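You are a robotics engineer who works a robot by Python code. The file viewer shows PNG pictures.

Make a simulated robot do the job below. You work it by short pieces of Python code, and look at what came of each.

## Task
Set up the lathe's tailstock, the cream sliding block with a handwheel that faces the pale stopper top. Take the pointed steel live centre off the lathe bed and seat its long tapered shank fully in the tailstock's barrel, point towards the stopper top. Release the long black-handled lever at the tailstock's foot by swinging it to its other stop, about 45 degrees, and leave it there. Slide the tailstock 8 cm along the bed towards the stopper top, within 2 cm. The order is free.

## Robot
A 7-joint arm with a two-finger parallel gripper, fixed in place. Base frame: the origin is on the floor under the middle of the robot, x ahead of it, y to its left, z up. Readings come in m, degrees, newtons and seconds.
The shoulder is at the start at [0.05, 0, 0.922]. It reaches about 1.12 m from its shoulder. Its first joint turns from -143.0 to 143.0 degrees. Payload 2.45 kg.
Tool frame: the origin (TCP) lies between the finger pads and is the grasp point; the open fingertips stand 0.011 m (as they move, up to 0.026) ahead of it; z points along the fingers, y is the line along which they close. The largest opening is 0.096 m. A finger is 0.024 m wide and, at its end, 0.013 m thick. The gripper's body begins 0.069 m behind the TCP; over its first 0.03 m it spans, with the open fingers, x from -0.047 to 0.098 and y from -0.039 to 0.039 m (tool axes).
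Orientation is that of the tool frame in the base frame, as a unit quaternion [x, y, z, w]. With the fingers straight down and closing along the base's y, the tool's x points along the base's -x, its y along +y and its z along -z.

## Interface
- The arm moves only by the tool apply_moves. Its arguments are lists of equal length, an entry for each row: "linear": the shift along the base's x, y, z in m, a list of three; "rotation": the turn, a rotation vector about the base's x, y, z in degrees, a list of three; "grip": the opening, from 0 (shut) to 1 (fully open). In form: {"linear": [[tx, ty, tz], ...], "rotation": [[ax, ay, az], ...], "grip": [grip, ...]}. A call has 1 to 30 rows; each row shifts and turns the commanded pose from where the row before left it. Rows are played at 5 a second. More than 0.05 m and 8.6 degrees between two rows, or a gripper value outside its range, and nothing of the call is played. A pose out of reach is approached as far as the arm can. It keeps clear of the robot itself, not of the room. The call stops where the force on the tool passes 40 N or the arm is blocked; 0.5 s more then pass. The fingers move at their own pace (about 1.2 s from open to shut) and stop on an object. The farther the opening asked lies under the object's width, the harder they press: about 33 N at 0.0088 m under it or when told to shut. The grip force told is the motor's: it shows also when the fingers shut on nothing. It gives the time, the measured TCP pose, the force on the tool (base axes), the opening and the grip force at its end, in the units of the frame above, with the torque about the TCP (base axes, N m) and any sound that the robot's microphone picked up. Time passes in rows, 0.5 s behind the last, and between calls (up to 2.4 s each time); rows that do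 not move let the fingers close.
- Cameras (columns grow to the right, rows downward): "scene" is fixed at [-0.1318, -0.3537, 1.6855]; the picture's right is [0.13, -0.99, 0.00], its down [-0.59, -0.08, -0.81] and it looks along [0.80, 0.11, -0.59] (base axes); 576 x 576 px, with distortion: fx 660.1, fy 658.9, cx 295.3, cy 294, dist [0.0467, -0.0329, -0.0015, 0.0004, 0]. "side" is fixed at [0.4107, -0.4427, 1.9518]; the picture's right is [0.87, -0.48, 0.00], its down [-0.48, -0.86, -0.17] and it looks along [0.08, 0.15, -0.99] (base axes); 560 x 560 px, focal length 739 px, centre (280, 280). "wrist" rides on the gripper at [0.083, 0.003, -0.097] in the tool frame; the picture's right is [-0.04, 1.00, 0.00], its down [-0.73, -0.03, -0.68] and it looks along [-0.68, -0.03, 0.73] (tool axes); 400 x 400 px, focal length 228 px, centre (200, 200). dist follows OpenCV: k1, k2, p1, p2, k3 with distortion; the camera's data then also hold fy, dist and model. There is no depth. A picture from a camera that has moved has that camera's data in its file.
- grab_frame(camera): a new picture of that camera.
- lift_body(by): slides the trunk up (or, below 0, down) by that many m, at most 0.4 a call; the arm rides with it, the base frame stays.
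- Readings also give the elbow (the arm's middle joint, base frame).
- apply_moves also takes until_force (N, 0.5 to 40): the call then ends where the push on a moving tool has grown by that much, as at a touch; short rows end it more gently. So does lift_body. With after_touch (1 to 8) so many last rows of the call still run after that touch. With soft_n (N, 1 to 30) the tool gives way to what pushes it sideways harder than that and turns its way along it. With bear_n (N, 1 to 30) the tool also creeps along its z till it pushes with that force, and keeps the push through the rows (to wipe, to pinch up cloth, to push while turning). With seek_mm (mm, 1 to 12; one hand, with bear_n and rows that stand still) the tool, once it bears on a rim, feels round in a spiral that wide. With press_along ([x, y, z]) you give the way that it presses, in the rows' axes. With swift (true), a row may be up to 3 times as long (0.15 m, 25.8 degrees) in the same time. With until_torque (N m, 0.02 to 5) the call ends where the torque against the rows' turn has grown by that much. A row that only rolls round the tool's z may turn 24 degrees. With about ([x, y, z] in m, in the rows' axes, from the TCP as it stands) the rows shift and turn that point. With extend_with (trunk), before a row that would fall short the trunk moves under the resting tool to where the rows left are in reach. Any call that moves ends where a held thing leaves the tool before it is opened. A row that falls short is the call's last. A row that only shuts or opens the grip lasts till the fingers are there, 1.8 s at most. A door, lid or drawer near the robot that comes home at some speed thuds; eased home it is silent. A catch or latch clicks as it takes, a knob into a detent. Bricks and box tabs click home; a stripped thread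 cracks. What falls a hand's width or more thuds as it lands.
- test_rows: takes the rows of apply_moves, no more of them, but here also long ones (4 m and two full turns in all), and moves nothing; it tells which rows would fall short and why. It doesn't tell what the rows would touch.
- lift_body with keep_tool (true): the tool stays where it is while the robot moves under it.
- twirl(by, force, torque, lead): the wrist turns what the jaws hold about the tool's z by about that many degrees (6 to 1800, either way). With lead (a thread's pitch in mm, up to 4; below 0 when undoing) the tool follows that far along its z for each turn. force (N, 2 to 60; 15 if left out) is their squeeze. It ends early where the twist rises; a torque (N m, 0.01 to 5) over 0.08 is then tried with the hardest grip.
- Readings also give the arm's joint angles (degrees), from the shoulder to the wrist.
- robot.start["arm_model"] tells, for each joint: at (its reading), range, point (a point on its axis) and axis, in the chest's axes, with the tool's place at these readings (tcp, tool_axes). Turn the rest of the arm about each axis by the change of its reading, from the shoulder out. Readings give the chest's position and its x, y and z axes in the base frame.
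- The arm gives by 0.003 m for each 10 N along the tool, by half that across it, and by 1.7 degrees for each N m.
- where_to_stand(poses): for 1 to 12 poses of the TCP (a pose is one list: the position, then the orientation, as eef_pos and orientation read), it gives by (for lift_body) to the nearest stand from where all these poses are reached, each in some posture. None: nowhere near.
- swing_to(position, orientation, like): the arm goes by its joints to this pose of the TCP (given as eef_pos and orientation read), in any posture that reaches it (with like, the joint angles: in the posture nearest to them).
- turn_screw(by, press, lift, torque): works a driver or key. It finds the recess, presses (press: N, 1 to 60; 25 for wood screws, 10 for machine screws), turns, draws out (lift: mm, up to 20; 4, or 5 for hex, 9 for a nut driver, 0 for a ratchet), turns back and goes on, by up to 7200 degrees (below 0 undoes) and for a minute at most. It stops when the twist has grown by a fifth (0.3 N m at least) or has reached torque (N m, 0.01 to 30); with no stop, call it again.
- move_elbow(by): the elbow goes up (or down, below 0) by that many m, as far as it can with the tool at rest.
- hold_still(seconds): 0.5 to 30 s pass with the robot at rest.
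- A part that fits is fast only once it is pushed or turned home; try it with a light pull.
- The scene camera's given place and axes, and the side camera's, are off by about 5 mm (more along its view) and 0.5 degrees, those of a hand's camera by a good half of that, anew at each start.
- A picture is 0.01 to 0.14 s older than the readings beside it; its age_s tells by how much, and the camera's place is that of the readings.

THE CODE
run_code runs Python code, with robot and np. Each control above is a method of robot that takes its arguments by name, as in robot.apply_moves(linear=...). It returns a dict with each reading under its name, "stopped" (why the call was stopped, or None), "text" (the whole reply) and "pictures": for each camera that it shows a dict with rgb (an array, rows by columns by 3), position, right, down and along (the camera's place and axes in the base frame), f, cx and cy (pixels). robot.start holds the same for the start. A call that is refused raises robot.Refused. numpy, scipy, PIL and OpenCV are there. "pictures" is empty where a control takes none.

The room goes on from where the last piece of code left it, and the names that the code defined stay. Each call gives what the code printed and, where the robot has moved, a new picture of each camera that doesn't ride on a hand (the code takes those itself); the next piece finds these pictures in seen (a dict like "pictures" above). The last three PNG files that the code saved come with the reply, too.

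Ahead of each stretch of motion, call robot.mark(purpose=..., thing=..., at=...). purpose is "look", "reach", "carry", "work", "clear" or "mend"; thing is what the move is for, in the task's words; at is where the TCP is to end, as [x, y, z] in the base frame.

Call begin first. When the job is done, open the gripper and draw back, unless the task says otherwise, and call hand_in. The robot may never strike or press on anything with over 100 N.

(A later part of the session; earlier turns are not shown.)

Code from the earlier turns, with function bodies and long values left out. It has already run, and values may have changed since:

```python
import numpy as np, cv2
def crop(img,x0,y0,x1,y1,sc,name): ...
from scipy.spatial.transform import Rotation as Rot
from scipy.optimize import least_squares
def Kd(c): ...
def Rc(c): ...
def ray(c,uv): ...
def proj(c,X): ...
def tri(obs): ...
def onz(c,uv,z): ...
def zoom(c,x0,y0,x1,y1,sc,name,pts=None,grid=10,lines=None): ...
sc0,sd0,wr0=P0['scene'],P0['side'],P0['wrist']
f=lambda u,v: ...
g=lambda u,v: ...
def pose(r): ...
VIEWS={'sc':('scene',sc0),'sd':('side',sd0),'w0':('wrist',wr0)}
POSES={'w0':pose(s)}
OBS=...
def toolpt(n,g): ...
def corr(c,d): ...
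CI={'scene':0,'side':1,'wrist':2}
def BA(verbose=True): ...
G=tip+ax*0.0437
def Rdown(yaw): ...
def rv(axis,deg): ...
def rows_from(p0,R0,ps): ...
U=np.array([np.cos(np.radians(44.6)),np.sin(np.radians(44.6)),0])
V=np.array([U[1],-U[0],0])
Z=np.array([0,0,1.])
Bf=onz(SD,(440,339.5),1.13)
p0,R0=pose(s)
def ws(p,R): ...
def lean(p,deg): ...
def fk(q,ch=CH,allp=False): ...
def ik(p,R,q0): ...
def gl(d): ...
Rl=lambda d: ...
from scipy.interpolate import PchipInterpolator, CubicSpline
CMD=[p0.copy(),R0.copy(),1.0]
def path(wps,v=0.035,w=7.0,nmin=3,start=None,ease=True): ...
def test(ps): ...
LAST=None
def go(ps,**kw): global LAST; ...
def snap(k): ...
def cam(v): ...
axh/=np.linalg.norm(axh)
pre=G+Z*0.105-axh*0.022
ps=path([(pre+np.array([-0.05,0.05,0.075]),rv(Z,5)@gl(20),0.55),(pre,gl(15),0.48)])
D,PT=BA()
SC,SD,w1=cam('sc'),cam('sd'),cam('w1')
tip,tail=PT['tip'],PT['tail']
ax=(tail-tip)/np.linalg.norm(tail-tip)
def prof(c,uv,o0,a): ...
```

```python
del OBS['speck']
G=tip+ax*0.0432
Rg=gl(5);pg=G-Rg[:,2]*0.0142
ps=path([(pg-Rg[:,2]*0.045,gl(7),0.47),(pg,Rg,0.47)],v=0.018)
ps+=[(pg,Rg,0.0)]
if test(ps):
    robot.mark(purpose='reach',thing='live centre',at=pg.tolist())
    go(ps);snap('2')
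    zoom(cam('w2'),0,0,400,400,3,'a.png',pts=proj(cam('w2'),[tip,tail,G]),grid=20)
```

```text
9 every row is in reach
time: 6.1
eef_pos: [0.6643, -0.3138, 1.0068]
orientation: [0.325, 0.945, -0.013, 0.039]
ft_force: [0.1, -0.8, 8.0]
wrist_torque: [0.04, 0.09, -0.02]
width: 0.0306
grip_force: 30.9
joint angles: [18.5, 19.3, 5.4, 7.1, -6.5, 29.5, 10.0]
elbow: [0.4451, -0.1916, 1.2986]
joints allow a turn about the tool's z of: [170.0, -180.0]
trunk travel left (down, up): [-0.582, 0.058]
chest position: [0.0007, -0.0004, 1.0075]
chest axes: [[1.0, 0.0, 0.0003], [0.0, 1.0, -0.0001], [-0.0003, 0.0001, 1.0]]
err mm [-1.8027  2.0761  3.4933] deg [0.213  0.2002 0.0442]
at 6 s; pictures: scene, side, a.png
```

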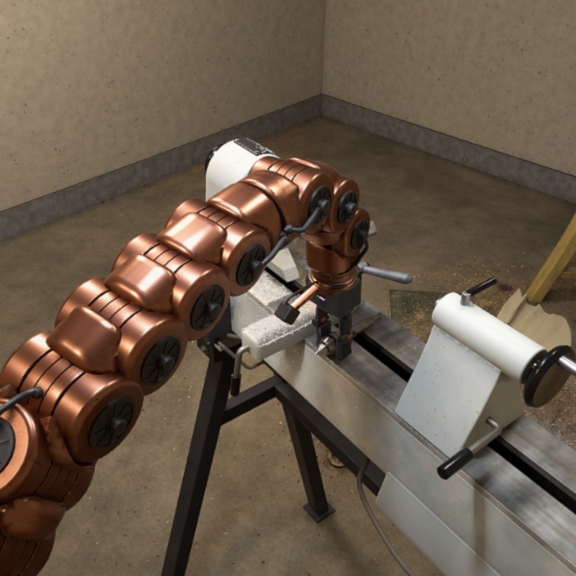

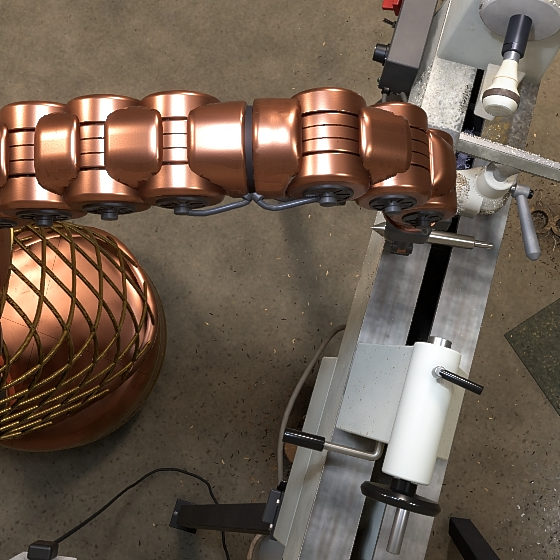

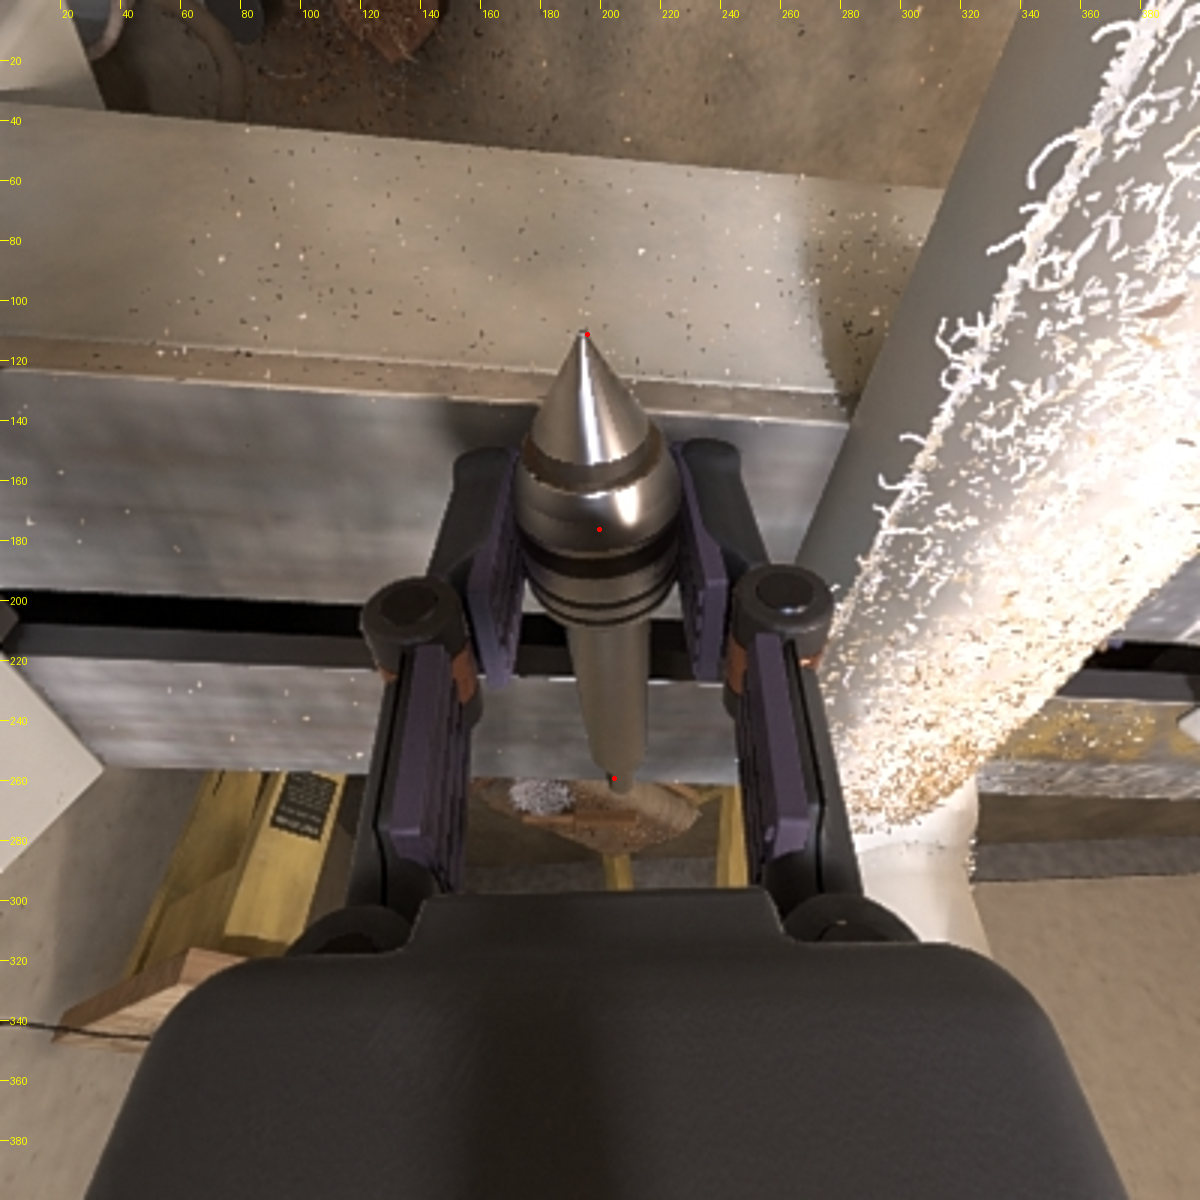

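```python
from scipy.ndimage import map_coordinates, gaussian_filter
def edge_pts(c,a,b,n=20,hw=3.0,pol=0,avg=2):
    img=c['rgb'].astype(float).mean(2);a=np.array(a,float);b=np.array(b,float)
    d=(b-a)/np.linalg.norm(b-a);nn=np.array([-d[1],d[0]]);ss=np.arange(-hw,hw+.01,.1);out=[]
    for t in np.linspace(0,1,n):
        p=a+(b-a)*t;pr=0
        for k in range(-avg,avg+1):
            q=p+d*k+ss[:,None]*nn;pr=pr+map_coordinates(img,[q[:,1]-.5,q[:,0]-.5],order=1)
        g_=np.gradient(gaussian_filter(pr,5,mode='nearest'));g_=np.abs(g_) if pol==0 else g_*pol
        i=np.argmax(g_);out.append(p+ss[i]*nn)
    return np.array(out)
D,PT=BA(False);SC,SD,w1,w2=cam('sc'),cam('sd'),cam('w1'),cam('w2')
def bedline(c,a,b,z=0.973,**k):
    E=edge_pts(c,a,b,**k);X=np.array([onz(c,e,z) for e in E]);u=X@U;v=X@V
    o=least_squares(lambda x:(x[0]+x[1]*(u-u.mean())-v)*1000,[v.mean(),0],loss='soft_l1',f_scale=.3)
    print('u %.3f..%.3f v %.4f heading %.2f rms %.2f'%(u.min(),u.max(),o.x[0],44.6-np.degrees(o.x[1]),np.std(o.fun)));return E
print('side slot near');bedline(SD,(429.5,250),(407.5,340))
print('side slot far');bedline(SD,(451,253),(431.5,332))
print('side far edge');bedline(SD,(497,260),(471,365));bedline(SD,(446,465),(438.5,495));bedline(SD,(432,522),(424,555))
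print('w1 slot near');bedline(w1,(55,127.3),(235,136.8))
print('w1 slot far');bedline(w1,(60,146.5),(135,149.5));bedline(w1,(165,151),(232,154.5))
print('w1 near edge');bedline(w1,(10,64.5),(180,77.5),pol=0)
print('w2 slot near');bedline(w2,(8,196.5),(118,201))
print('scene slot near');bedline(SC,(354,341),(405,379.5))
zoom(SD,400,320,490,400,12,'a.png')
zoom(SC,420,270,560,410,8,'b.png')
pt,Rt=POSES['2']
for uv in [(226.5,147.5),(171,150.5)]:
    o,v=ray(w2,uv);o=Rt.T@(o-pt);v=Rt.T@v;print('fingertip',o+v*(0.0113-o[0])/v[0])
```

```text
[[-2.1584  5.6511  4.8585  0.3656 -0.4908  0.6342]
 [ 3.8089 -0.6077  8.982  -0.1935  0.222  -0.0135]
 [-1.7101 -0.5159  2.1301 -0.2294 -0.1569 -0.3473]]
g [ 0.0113  0.049   0.0104 -0.0324  0.0128  0.0608 -0.0368]
side slot near
u 0.117..0.242 v 0.7371 heading 44.90 rms 0.08
side slot far
u 0.136..0.246 v 0.7649 heading 44.93 rms 0.06
side far edge
u 0.109..0.254 v 0.8261 heading 45.00 rms 0.11
u -0.062..-0.024 v 0.8272 heading 44.86 rms 0.07
u -0.138..-0.096 v 0.8277 heading 45.01 rms 0.07
w1 slot near
u 0.106..0.296 v 0.7396 heading 44.93 rms 0.84
w1 slot far
u 0.099..0.183 v 0.7679 heading 45.19 rms 0.23
u 0.218..0.298 v 0.7670 heading 45.00 rms 0.80
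w1 near edge
u 0.097..0.234 v 0.6771 heading 44.83 rms 0.60
w2 slot near
u 0.110..0.192 v 0.7391 heading 44.95 rms 0.14
scene slot near
u 0.135..0.250 v 0.7375 heading 45.18 rms 0.08
fingertip [0.0113 0.0163 0.0276]
fingertip [ 0.0113 -0.0173  0.0268]
at 6 s; pictures: a.png, b.png
```

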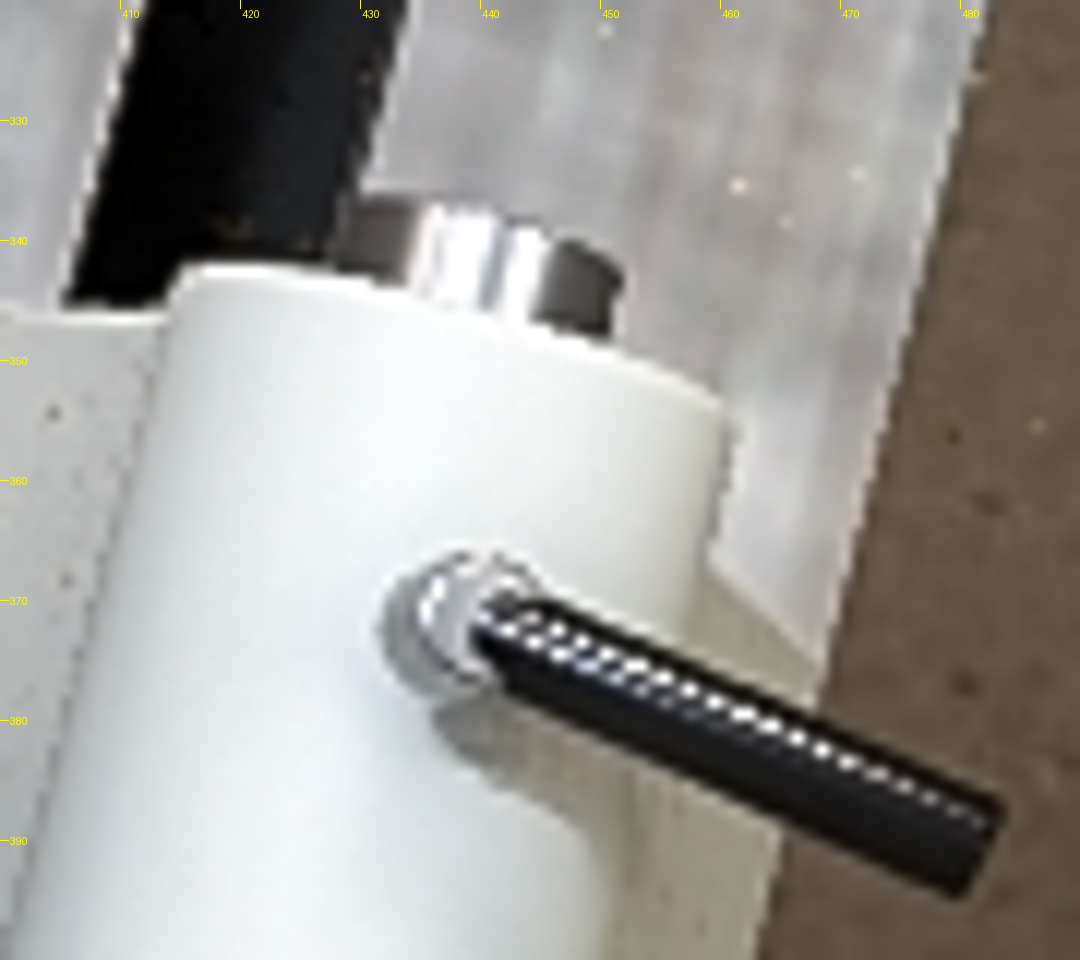

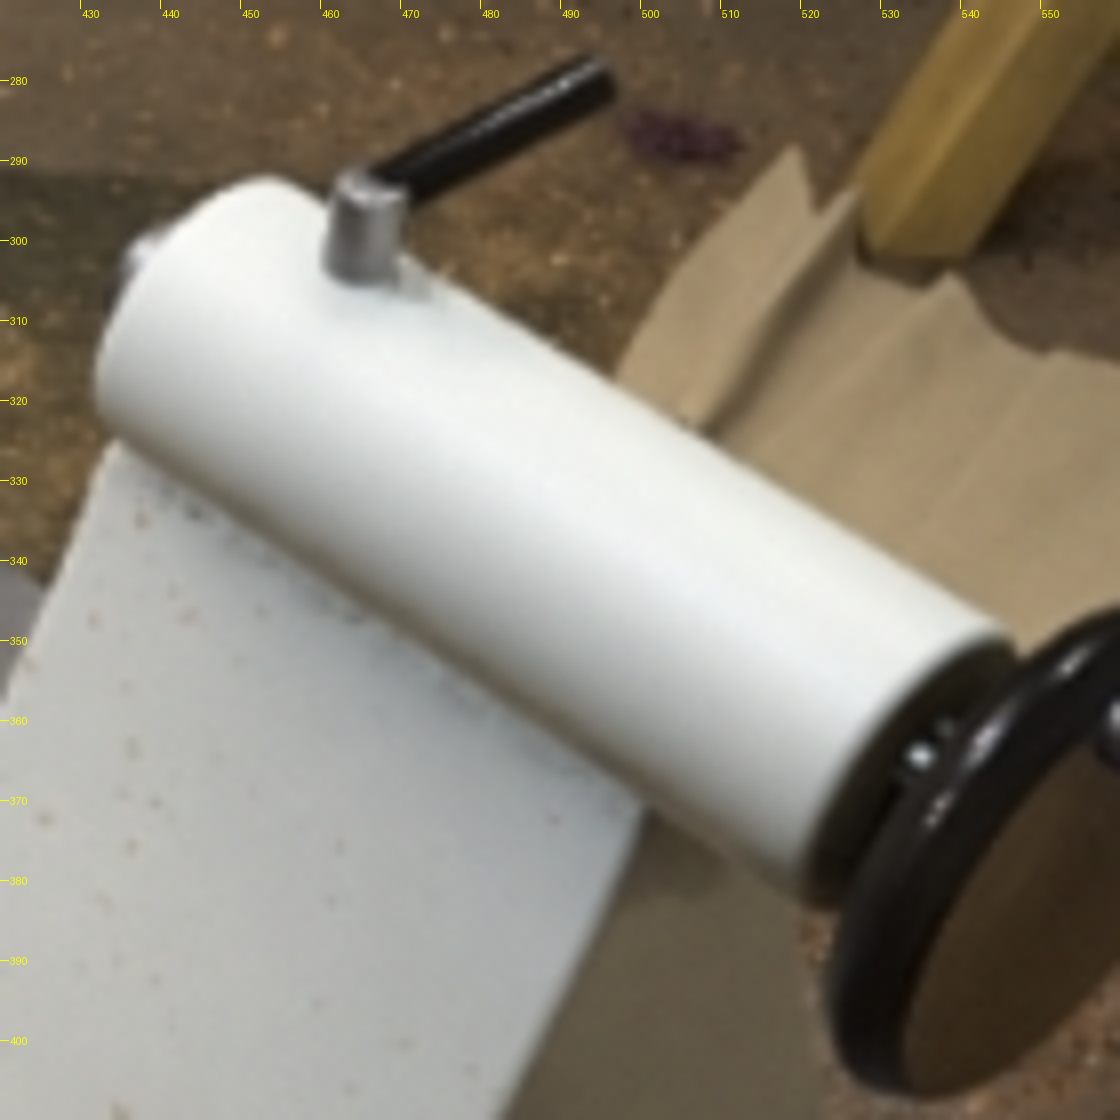

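```python
HD=44.95
U=np.array([np.cos(np.radians(HD)),np.sin(np.radians(HD)),0]);V=np.array([U[1],-U[0],0])
L=lambda u,v,z:U*u+V*v+Z*z
Li=lambda p:np.array([p@U,p@V,p[2]])
def sdist(c,uv,o0,a):
    o,v=ray(c,uv);n=np.cross(v,a);n/=np.linalg.norm(n);return (o-o0)@n
E=[(SC,edge_pts(SC,(477,305),(540,346))),(SC,edge_pts(SC,(440,328),(498,368.5),pol=1)),(SD,edge_pts(SD,(413,350),(389,438),pol=-1)),(SD,edge_pts(SD,(387,447),(382.2,467))),(SD,edge_pts(SD,(450.5,400),(437,456)))]
def f(x): return np.concatenate([[abs(sdist(c,e,L(0,x[0],x[1]),U))-x[2] for e in Es] for c,Es in E])*1000
o=least_squares(f,[.751,1.13,.027],loss='soft_l1',f_scale=.3);print(o.x,o.fun.reshape(5,-1).mean(1),o.fun.reshape(5,-1).std(1))
vA,zA,rH=o.x
print('stopper',Li(PT['stop']))
for uv in [(429,336.8),(452,342.6),(415,342.5),(461,355),(382,471),(429,484.5)]: print(uv,prof(SD,uv,L(0,vA,zA),U))
print('centre in tool',Rt.T@(PT['tip']-pt),Rt.T@(PT['tail']-pt))
for n in ['tsf','levend','slevend','hs']: print(n,Li(PT[n]))
print('rest',Li(np.array([0.7436,-0.275,1.0986])),Li(np.array([0.7506,-0.2647,1.1149])),'rest lever end',Li(tri([(SC,(411.7,279.2)),(SD,(534.3,259.3))])[0]),'tcp',Li(pt))
```

```text
[0.7516 1.1301 0.0257] [ 0.2899  0.3011 -1.617   0.102  -0.3047] [0.0934 0.147  0.0733 0.0507 0.1355]
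stopper [0.3792 0.7527 1.1313]
(429, 336.8) (np.float64(101.4), np.float64(-12.0))
(452, 342.6) (np.float64(101.5), np.float64(13.4))
(415, 342.5) (np.float64(91.2), np.float64(-25.2))
(461, 355) (np.float64(90.7), np.float64(25.8))
(382, 471) (np.float64(-52.3), np.float64(-25.2))
(429, 484.5) (np.float64(-51.5), np.float64(25.6))
centre in tool [ 0.0402 -0.0005  0.0107] [-0.1227 -0.0002  0.0367]
tsf [0.0905 0.6784 0.9774]
levend [-0.048   0.6158  1.0284]
slevend [0.055  0.7965 1.1805]
hs [0.5109 0.6812 0.9704]
rest [0.332  0.72   1.0986] [0.3442 0.7176 1.1149] rest lever end [0.2413 0.8537 1.0503] tcp [0.2484 0.6914 1.0068]
at 6 s; pictures: none, as the robot has not moved
```

```python
uF,vA,zA=0.1015,0.752,1.1303
tipT=np.array([0.0402,0,0.0107]);tailT=np.array([-0.1227,0,0.0367])
def ins_pose(u_tail,tipT,tailT,roll=33,v=None,z=None):
    a=(tipT-tailT)/np.linalg.norm(tipT-tailT)
    zz=np.array([0,0,1.]);zz=zz-a*(a@zz);zz/=np.linalg.norm(zz)
    At=np.c_[a,np.cross(zz,a),zz]
    R=rv(U,-roll)@Rdown(HD)@At.T
    return L(u_tail,vA if v is None else v,zA if z is None else z)-R@tailT,R
pp,Rp=ins_pose(uF+0.018,tipT,tailT);print(Li(pp),Rp)
ps=path([(pg+Z*0.055-V*0.004,rv(Z,-3)@gl(7),0),(pp,Rp,0)],v=0.018,w=6.0)
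for p,R,_ in ps: print(Li(p),'tip',Li(p+R@tipT),'tail',Li(p+R@tailT),'cam',Li(p+R@np.array([.1,0,-.07])))
pe,Re=ins_pose(uF-0.105,tipT,tailT)
test(ps+[(pe,Re,0)])
r_=rows_from(CMD[0],CMD[1],ps);print(np.linalg.norm(r_['rotation'],axis=1).max(),np.linalg.norm(r_['linear'],axis=1).max())
```

```text
[0.2465 0.7428 1.1445] [[ 0.7595  0.5925  0.2684]
 [ 0.6369 -0.5935 -0.492 ]
 [-0.1322  0.5446 -0.8282]]
[0.2483 0.6935 1.0099] tip [0.2435 0.6547 0.9957] tail [0.2634 0.8181 0.9844] cam [0.2355 0.5884 1.0707]
[0.2483 0.6923 1.0236] tip [0.2438 0.6536 1.0091] tail [0.2624 0.8172 0.999 ] cam [0.2364 0.5866 1.0836]
[0.2483 0.6908 1.0429] tip [0.2445 0.6522 1.0278] tail [0.2603 0.8162 1.0197] cam [0.2382 0.5843 1.1016]
[0.2483 0.6902 1.057 ] tip [0.2454 0.6516 1.0416] tail [0.2576 0.816  1.0354] cam [0.2403 0.5827 1.1145]
[0.2482 0.6903 1.066 ] tip [0.2466 0.6519 1.0501] tail [0.2542 0.8166 1.0458] cam [0.2429 0.582  1.1222]
[0.2482 0.6907 1.0746] tip [0.2481 0.6525 1.0582] tail [0.2498 0.8174 1.0561] cam [0.2462 0.5816 1.1293]
[0.2482 0.6914 1.0828] tip [0.25   0.6535 1.0658] tail [0.2443 0.8184 1.0662] cam [0.2504 0.5815 1.1359]
[0.2481 0.6925 1.0906] tip [0.2523 0.655  1.073 ] tail [0.2376 0.8193 1.0761] cam [0.2555 0.582  1.1419]
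[0.2481 0.6939 1.098 ] tip [0.2548 0.6572 1.0798] tail [0.2299 0.8201 1.0857] cam [0.2615 0.5831 1.1473]
[0.248  0.6957 1.1049] tip [0.2577 0.6599 1.0861] tail [0.2212 0.8206 1.0948] cam [0.2683 0.585  1.1522]
[0.2479 0.6979 1.1114] tip [0.2608 0.6634 1.092 ] tail [0.2115 0.8204 1.1035] cam [0.2759 0.588  1.1566]
[0.2478 0.7004 1.1173] tip [0.2642 0.6678 1.0974] tail [0.201  0.8195 1.1115] cam [0.2842 0.5922 1.1605]
[0.2477 0.7034 1.1228] tip [0.2676 0.673  1.1025] tail [0.1899 0.8176 1.1188] cam [0.2932 0.5979 1.1641]
[0.2476 0.7068 1.1277] tip [0.2711 0.6792 1.1071] tail [0.1784 0.8145 1.1251] cam [0.3025 0.6053 1.1674]
[0.2475 0.7105 1.132 ] tip [0.2745 0.6865 1.1114] tail [0.1668 0.81   1.1303] cam [0.3122 0.6145 1.1705]
[0.2473 0.7148 1.1357] tip [0.2777 0.6948 1.1154] tail [0.1554 0.804  1.1343] cam [0.3218 0.6257 1.1734]
[0.2472 0.7194 1.1388] tip [0.2805 0.7042 1.119 ] tail [0.1448 0.7964 1.1369] cam [0.331  0.6391 1.1763]
[0.247  0.7245 1.1412] tip [0.2827 0.7147 1.1223] tail [0.1353 0.7872 1.1379] cam [0.3395 0.6546 1.1793]
[0.2468 0.7301 1.143 ] tip [0.2843 0.7263 1.1253] tail [0.1276 0.7765 1.1372] cam [0.3469 0.6723 1.1824]
[0.2466 0.7362 1.1441] tip [0.2849 0.7387 1.128 ] tail [0.1221 0.7647 1.1347] cam [0.3526 0.6921 1.1857]
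[0.2465 0.7405 1.1444] tip [0.2847 0.7475 1.1296] tail [0.12   0.7563 1.132 ] cam [0.3553 0.7063 1.188 ]
[0.2465 0.7428 1.1445] tip [0.2845 0.752  1.1303] tail [0.1195 0.752  1.1303] cam [0.3562 0.7137 1.1892]
23 every row is in reach
9.231327852719783 0.01929306224487763
at 6 s; pictures: scene, side
```

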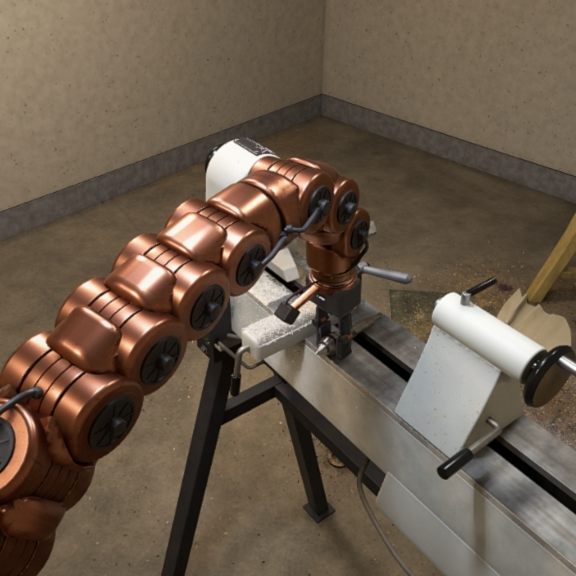

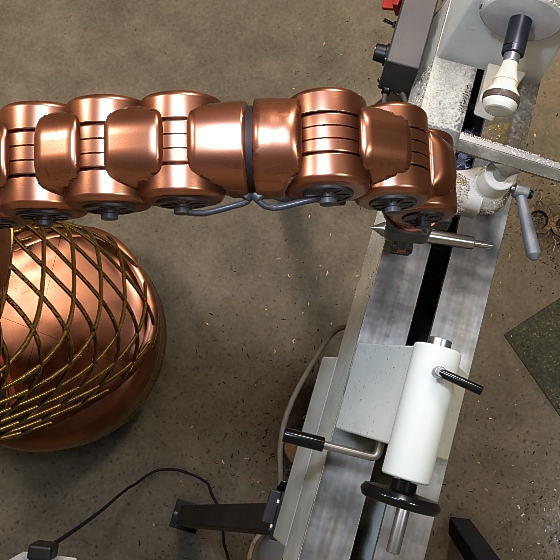

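```python
ps=path([(pg+Z*0.055-V*0.005,rv(Z,-3)@gl(7),0),(pp,Rp,0)],v=0.018,w=5.3)
if test(ps):
    robot.mark(purpose='carry',thing='live centre',at=pe.tolist())
    go(ps);snap('3')
    pt,Rt=POSES['3']
    def circ(c0,r,a=None,n=48):
        a=U if a is None else a;e1=np.cross(a,Z);e1/=np.linalg.norm(e1);e2=np.cross(a,e1);t=np.linspace(0,2*np.pi,n+1);return c0+r*(np.outer(np.cos(t),e1)+np.outer(np.sin(t),e2))
    w3=cam('w3');X=[pt+Rt@tipT,pt+Rt@tailT,L(uF,vA,zA)]
    zoom(w3,100,90,300,310,5,'a.png',pts=proj(w3,X),grid=20,lines=[proj(w3,circ(L(uF,vA,zA),.0127)),proj(w3,circ(L(.091,vA,zA),.0257))])
    zoom(w3,165,230,245,305,14,'b.png')
    zoom(cam('sd3'),390,170,520,380,5,'c.png',pts=proj(cam('sd3'),X))
```

```text
24 every row is in reach
time: 11.3
eef_pos: [0.6988, -0.351, 1.1458]
orientation: [0.892, 0.344, 0.039, 0.292]
ft_force: [-0.6, -0.1, -4.1]
wrist_torque: [0.02, -0.03, -0.03]
width: 0.0306
grip_force: 32.8
joint angles: [21.4, 15.2, -1.0, 9.7, -21.9, 23.4, 120.9]
elbow: [0.417, -0.1332, 1.3664]
joints allow a turn about the tool's z of: [50.0, -290.0]
trunk travel left (down, up): [-0.582, 0.058]
chest position: [0.0011, -0.0005, 1.0075]
chest axes: [[1.0, 0.0, -0.0002], [0.0, 1.0, 0.0], [0.0002, 0.0, 1.0]]
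err mm [-0.3954  0.5782  1.3246] deg [-0.102  -0.1584 -0.0527]
at 11 s; pictures: scene, side, a.png, b.png, c.png
```

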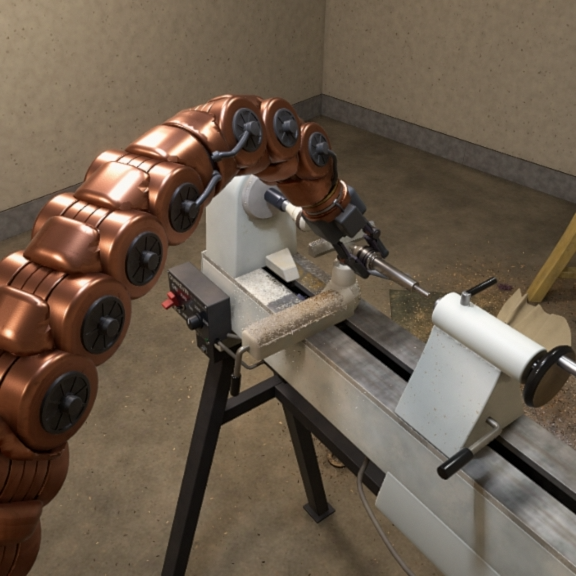

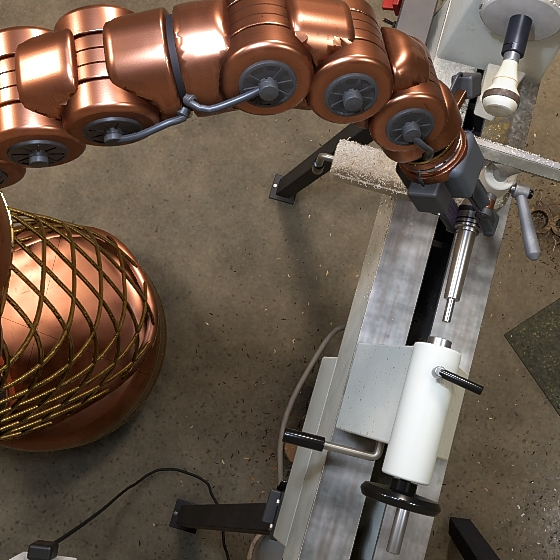

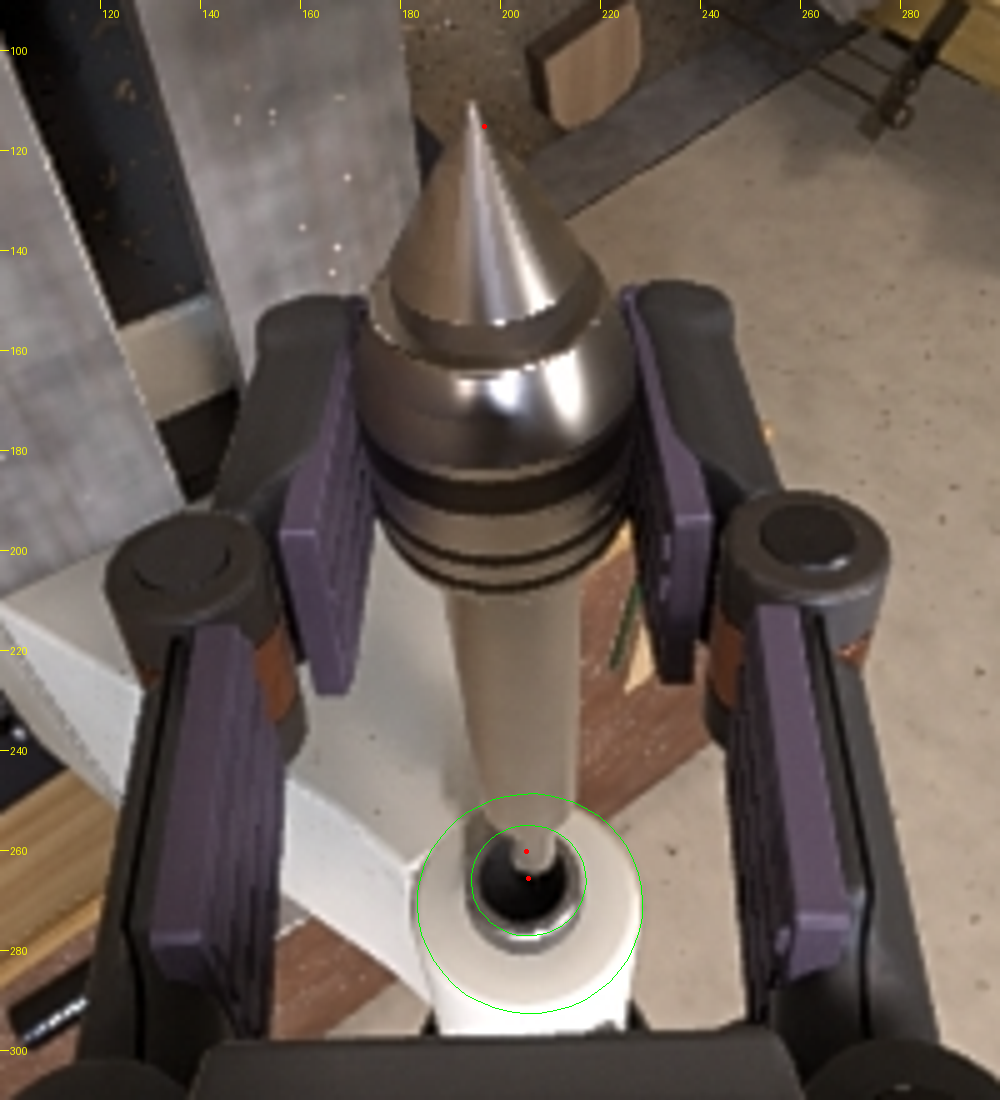

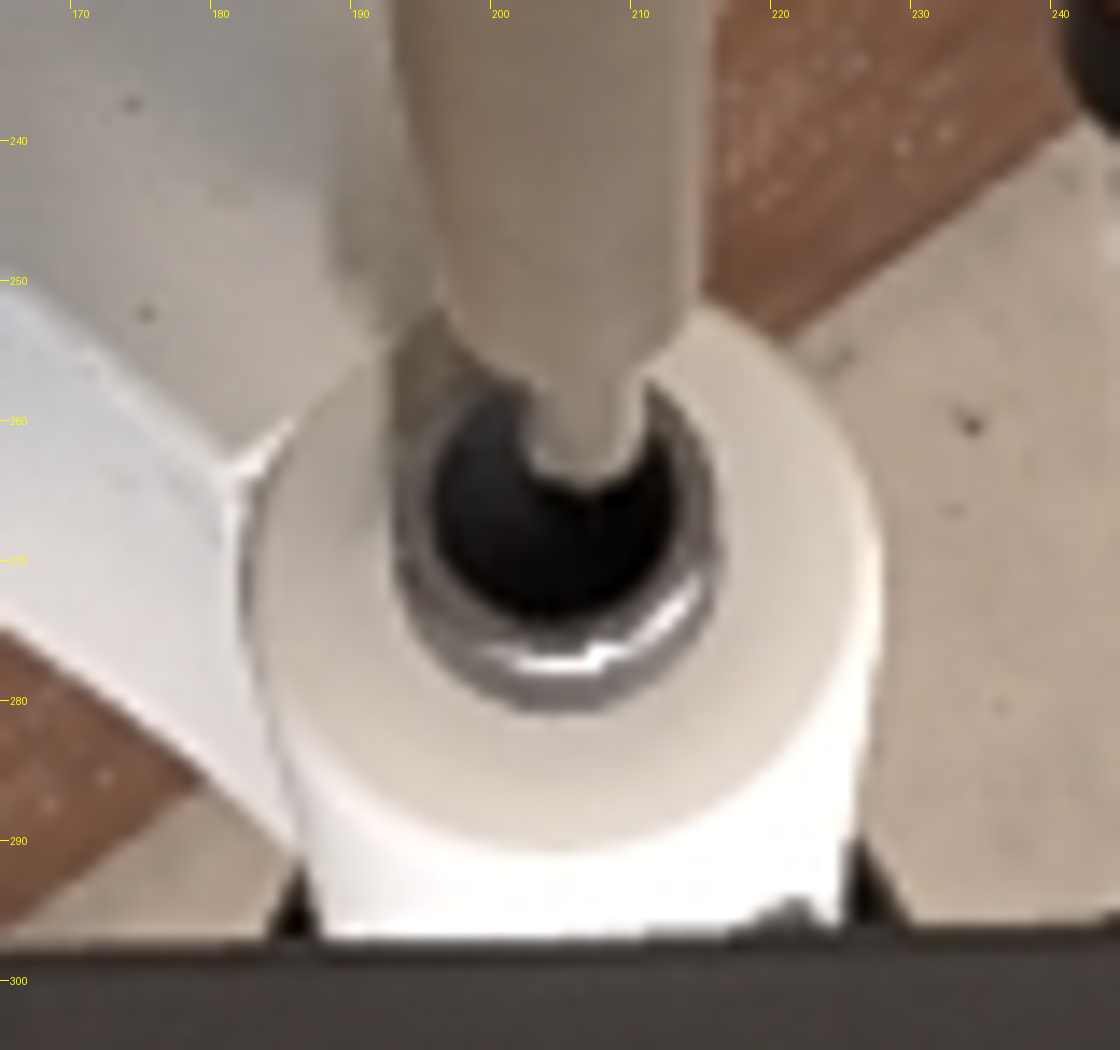

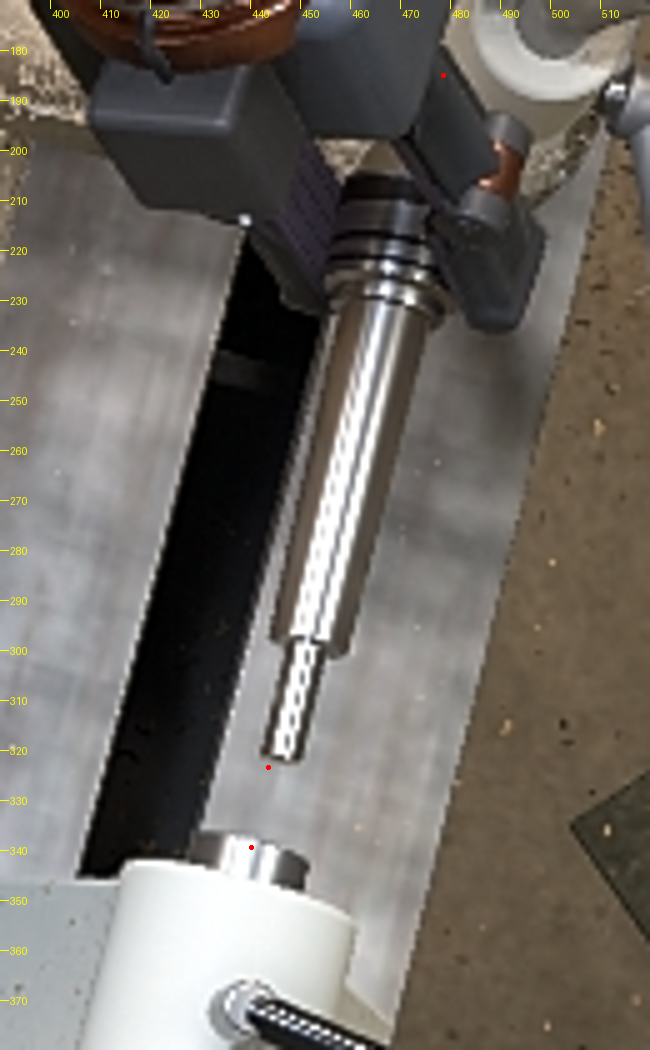

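```python
sc3,sd3=cam('sc3'),cam('sd3')
zoom(sc3,330,215,450,325,9,'a.png',pts=proj(sc3,X))
zoom(sd3,420,270,475,355,12,'b.png')
```

```text
at 11 s; pictures: a.png, b.png
```

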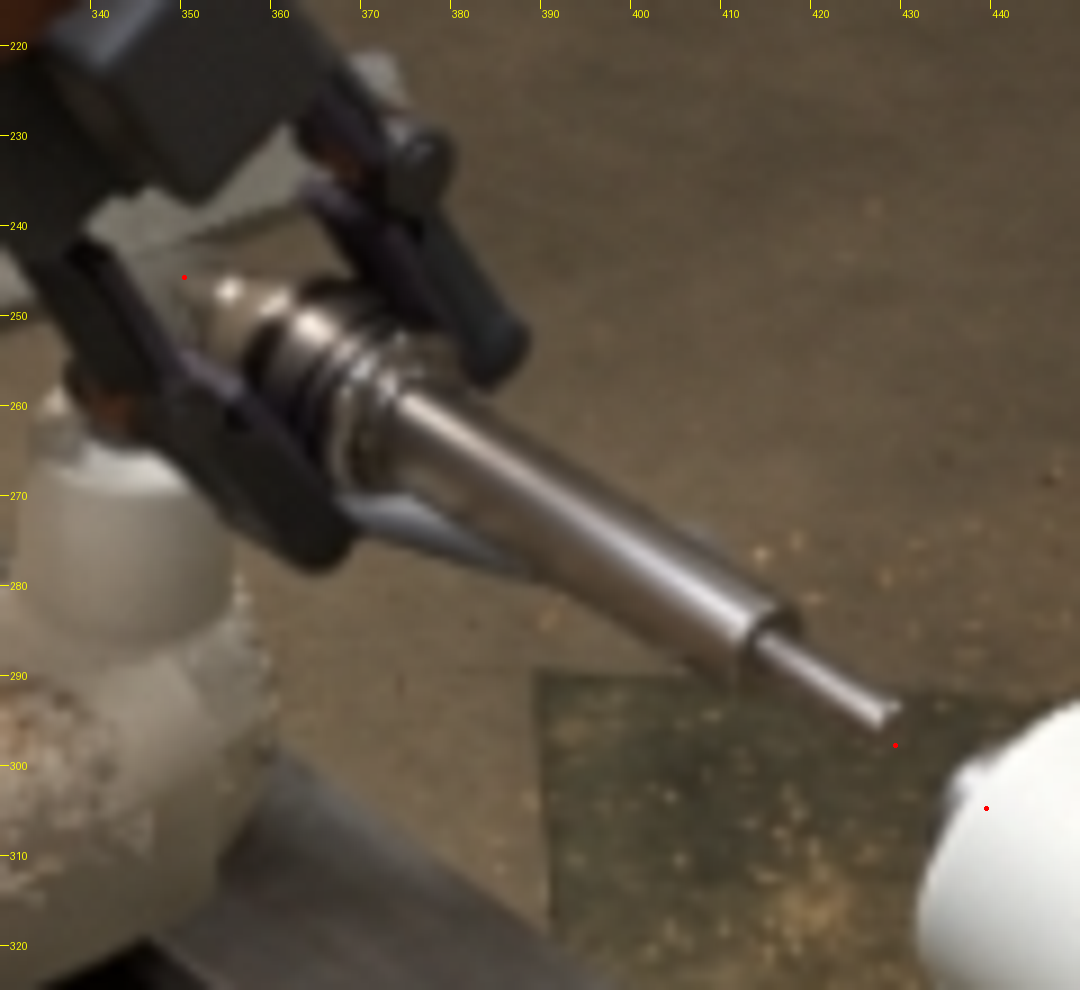

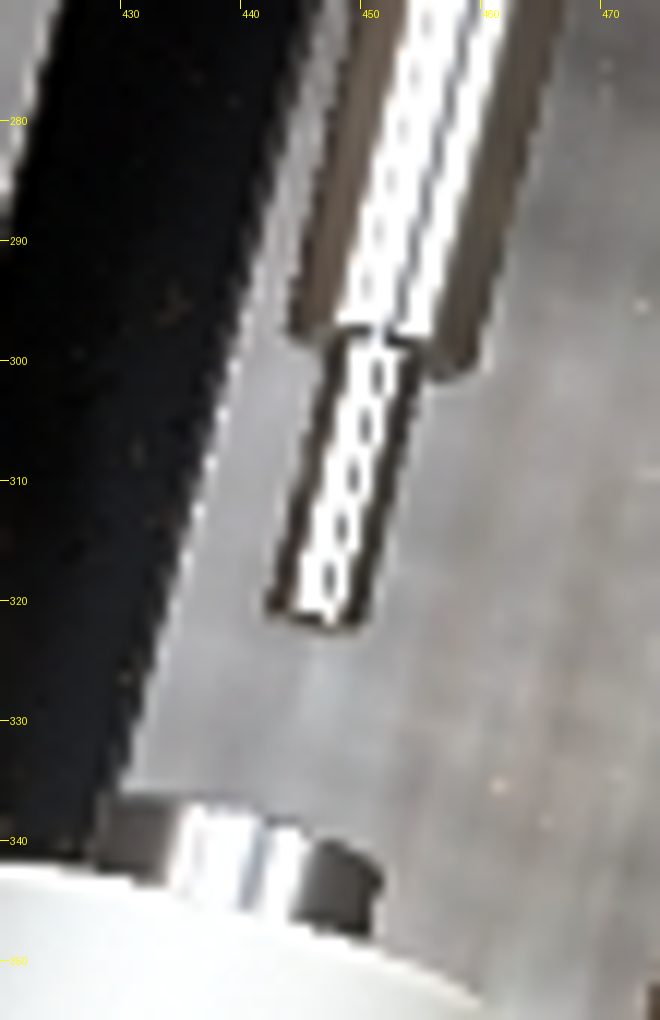

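```python
OBS['tail3']={'sd3':(446.1,322.0),'w3':(206.6,260.7),'sc3':(428.6,296.0)}
OBS['sh3']={'sd3':(451.6,299.9),'w3':(205.6,248.5),'sc3':(415.0,287.2)}
OBS['bore']={'sd':(440.3,339.8),'w3':(204.6,265.9)}
D,PT=BA()
for n in ('tail3','sh3','bore'): print(n,Li(PT[n]))
sc3,sd3,w3,SC,SD=cam('sc3'),cam('sd3'),cam('w3'),cam('sc'),cam('sd')
# axis: tail point + two angles, from shank edges (side), tip (wrist), points
El=edge_pts(sd3,(457,236),(444.8,294),hw=1.6,pol=0);Er=edge_pts(sd3,(474.2,241),(460.3,297),hw=1.6)
El2=edge_pts(sd3,(446.5,302),(442.6,318),n=6,hw=1.3);Er2=edge_pts(sd3,(454.5,305),(450.8,320),n=6,hw=1.3)
def f(x):
    t=L(*x[:3]);a=U+V*x[3]+Z*x[4];a/=np.linalg.norm(a);r=[]
    for n,s_ in(('tail3',0),('sh3',x[5])):
        for v,uv in OBS[n].items(): r+=list((proj(cam(v),t+a*s_)[0]-uv)/.5)
    r+=list((proj(w3,t+a*0.1648)[0]-(194.3,110.0))/1.0)
    for Es in (El,Er):
        for e in Es:
            s_=prof(sd3,e,t,a)[0]/1000;r.append((abs(sdist(sd3,e,t,a))-(x[6]+x[7]*(s_-.025)))/.001)
    for Es in (El2,Er2):
        for e in Es: r.append((abs(sdist(sd3,e,t,a))-x[8])/.001)
    return np.array(r)
o=least_squares(f,np.r_[Li(PT['tail3']),0,0,.025,.0085,.015,.004],x_scale=.01);print(o.x,np.round(o.fun[:14],1),o.fun[14:].std())
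t3=L(*o.x[:3]);a3=U+V*o.x[3]+Z*o.x[4];a3/=np.linalg.norm(a3)
print('tool',Rt.T@(t3-pt),Rt.T@(t3+a3*.1648-pt),'angles',np.degrees(o.x[3:5]))
bedline(SD,(429.5,250),(407.5,340));
E=[(SC,E[0][1]),(SC,E[1][1]),(SD,E[3][1]),(SD,E[4][1])]
def f2(x): return np.concatenate([[abs(sdist(c,e,L(0,x[0],x[1]),U+V*x[3]+Z*x[4]))-x[2] for e in Es] for c,Es in E])*1000
o2=least_squares(f2,[.751,1.13,.027,0,0]);print(o2.x)
def sil(c,p,q,r0,r1):
    a=q-p;n=np.cross(p-c['position'],a);n/=np.linalg.norm(n);return [proj(c,[p+n*r0*k,q+n*r1*k]) for k in(1,-1)]
zoom(sc3,330,215,450,325,9,'a.png',lines=sil(sc3,t3+a3*.025,t3+a3*.103,.0086,.0098)+sil(sc3,t3,t3+a3*.025,.0045,.0045)+[proj(sc3,circ(t3+a3*.111,.016,a3)),proj(sc3,circ(PT['bore'],.0127)),proj(sc3,circ(PT['bore']-U*.0105,.0257))])
```

```text
A [ 0.7877 -0.0791  0.9388] {'sc': (-0.1, 0.3), 'sd': (0.0, -0.3), 'w0': (-0.6, 0.1)}
B [ 0.8222 -0.112   0.9399] {'sc': (-0.1, 0.1), 'sd': (-0.0, 0.1), 'w0': (0.1, 0.4)}
C [0.8905 0.0233 0.9434] {'sc': (-0.0, 0.1), 'w0': (-0.0, 0.1)}
D [ 0.9199 -0.0093  0.9444] {'sc': (-0.0, 0.1), 'w0': (-0.0, 0.1)}
bolt [0.6866 0.0921 0.0069] {'sd': (-0.0, 0.1), 'w0': (0.1, 0.1)}
foot1 [ 0.6562  0.0706 -0.0001] {'sd': (0.0, -0.1), 'w0': (-0.2, -0.1)}
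foot2 [ 1.0119 -0.289  -0.0002] {'sc': (0.0, -0.1), 'w0': (0.0, -0.2)}
chip1 [ 0.7272 -0.0263 -0.001 ] {'sd': (-0.2, -0.1), 'w0': (-0.3, 0.2)}
hs [ 0.8417 -0.1211  0.971 ] {'sc': (0.2, 0.1), 'sd': (-0.1, 0.0), 'w0': (0.2, 0.2)}
tsf [ 0.5431 -0.4157  0.9778] {'sc': (-0.1, -0.0), 'sd': (0.1, 0.1), 'w0': (0.4, -0.4), 'w1': (-0.1, 0.2)}
box1 [ 0.52   -0.4159  0.873 ] {'sc': (-0.2, 0.0), 'sd': (0.1, 0.2), 'w0': (-0.0, 0.1)}
box2 [ 0.5072 -0.403   0.8072] {'sc': (-0.1, -0.2), 'sd': (0.1, 0.2), 'w0': (0.2, -0.4)}
tip [ 0.6327 -0.2897  0.9934] {'sc': (0.4, -0.4), 'sd': (0.1, -0.0), 'w1': (0.0, -0.3)}
tail [ 0.7621 -0.3904  0.9809] {'sc': (-0.0, -0.1), 'sd': (0.0, -0.1), 'w1': (-0.1, -0.1)}
levend [ 0.4011 -0.4691  1.0288] {'sc': (-0.1, -0.0), 'sd': (0.0, 0.1)}
slevend [ 0.6011 -0.5238  1.1809] {'sc': (-0.2, -0.0), 'sd': (0.1, 0.2)}
stop [ 0.7992 -0.2645  1.1315] {'sc': (-0.0, 0.2), 'sd': (0.1, 0.1), 'w1': (0.1, 0.0)}
tail3 [ 0.6174 -0.4457  1.1334] {'sd3': (-0.3, -0.2), 'w3': (-0.0, -0.1), 'sc3': (0.4, -0.2)}
sh3 [ 0.6358 -0.4276  1.1327] {'sd3': (-0.2, -0.3), 'w3': (0.1, -0.0), 'sc3': (0.4, 0.1)}
bore [ 0.6026 -0.4597  1.1298] {'sd': (-0.1, -0.0), 'w3': (0.1, -0.0)}
Rtn w0 [-0.8 -0.8]
Rtf w0 [-0.8  0.3]
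Ruf w0 [0.6 0.1]
Run w0 [1.2 0.1]
Ltn w0 [ 1.2 -0.7]
Ltf w0 [ 1.4 -1.4]
Luf w0 [-0.7  0.5]
Lun w0 [-1.5  0.7]
Ltf sc [-0.7  0.1]
Ltn sc [ 0.1 -0.3]
Luf sc [ 0.5 -0.6]
Rkn sc [-0.5  1.4]
Rkn sd [ 0.2 -0. ]
Rkf sd [0.1 0. ]
Rkn w0 [-0.3  0. ]
Lkn w0 [-0.2  0.4]
[[-2.2687  5.4222  5.6291  0.3811 -0.4775  0.6433]
 [ 3.1495 -1.4192 10.8654 -0.1655  0.21   -0.0016]
 [-1.7452 -0.5848  1.8854 -0.2456 -0.1728 -0.3278]]
g [ 0.0114  0.0491  0.0105 -0.0324  0.0129  0.0609 -0.0368]
tail3 [0.122  0.7516 1.1334]
sh3 [0.1479 0.7518 1.1327]
bore [0.1017 0.7511 1.1298]
[ 0.1221  0.7518  1.1333 -0.007  -0.0186  0.0258  0.0088  0.0148  0.0044] [-0.3 -0.5  0.1 -0.7  0.8 -0.4 -0.6 -0.8  0.1  0.4  0.6  0.2 -0.6  0.4] 0.152132877600094
tool [-0.1204  0.0014  0.0351] [ 0.0426 -0.0014  0.0111] angles [-0.4019 -1.0631]
u 0.113..0.238 v 0.7374 heading 44.56 rms 0.08
[ 0.7501  1.1312  0.0258 -0.0106  0.0064]
at 11 s; pictures: a.png
```

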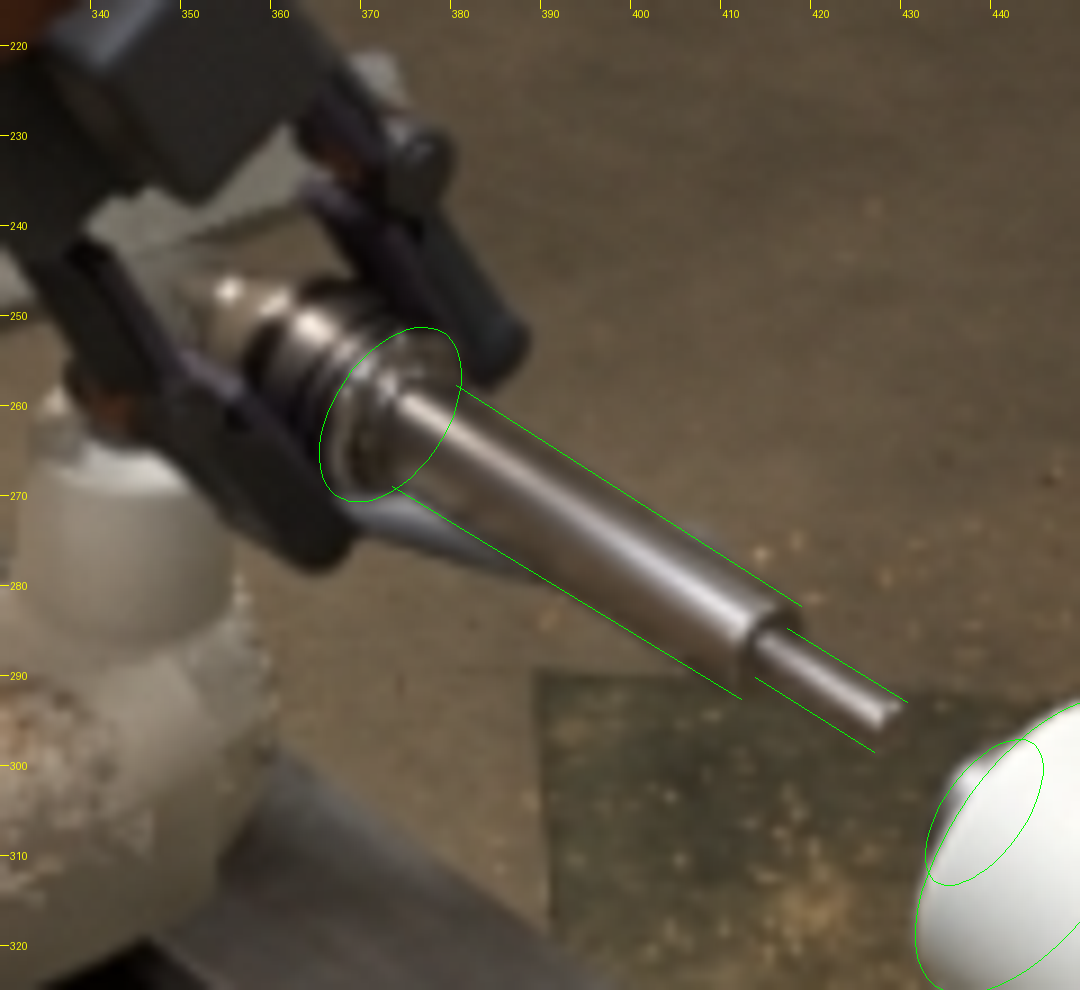

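```python
pS,RS=POSES['w0'];mP=RS.T@(wr0['position']-pS);mR=RS.T@Rc(wr0).T
def campose(v):
    c=VIEWS[v][1];R=Rc(c).T@mR.T;return c['position']-R@mP,R
pc,Rcm=campose('w3');print((pc-pt)*1000,np.degrees(Rot.from_matrix(Rcm@Rt.T).as_rotvec()))
uF,vA,zA=0.1017,0.7511,1.1302
def align_cmd(t,a,u_tail,v=None,z=None):
    n=np.cross(a,U);dR=Rot.from_rotvec(n).as_matrix()
    tgt=L(u_tail,vA if v is None else v,zA if z is None else z)
    return tgt+dR@(CMD[0]-t),dR@CMD[1]
pa,Ra=align_cmd(t3,a3,uF+0.004);pb,Rb=align_cmd(t3,a3,uF-0.0225)
ps=path([(pa,Ra,0),(pb,Rb,0)],v=0.008)
if test(ps):
    go(ps,until_force=6);snap('4')
    w4,sd4,sc4=cam('w4'),cam('sd4'),cam('sc4')
    t4=L(uF-.0225,vA,zA)
    zoom(w4,165,200,245,285,12,'a.png')
    zoom(sd4,415,255,480,355,10,'b.png',lines=sil(sd4,t4+U*.0258,t4+U*.103,.0088,.0099))
    zoom(sc4,365,245,455,325,11,'c.png',lines=sil(sc4,t4+U*.0258,t4+U*.103,.0086,.0098))
```

```text
[ 1.4162  0.9549 -1.3115] [ 0.0527  0.0154 -0.1295]
8 every row is in reach
time: 13.7
eef_pos: [0.6696, -0.3815, 1.1443]
orientation: [0.895, 0.34, 0.045, 0.286]
ft_force: [-0.7, -0.7, -3.3]
wrist_torque: [0.05, -0.08, -0.02]
width: 0.0306
grip_force: 32.4
joint angles: [22.9, 14.0, 0.8, 11.4, -22.3, 21.9, 118.8]
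elbow: [0.3967, -0.1528, 1.3801]
joints allow a turn about the tool's z of: [50.0, -290.0]
trunk travel left (down, up): [-0.582, 0.058]
chest position: [0.001, -0.0006, 1.0075]
chest axes: [[1.0, 0.0, -0.0002], [0.0, 1.0, 0.0002], [0.0002, -0.0002, 1.0]]
err mm [0.7728 0.6846 0.6256] deg [0.1144 0.0969 0.0493]
at 14 s; pictures: scene, side, a.png, b.png, c.png
```

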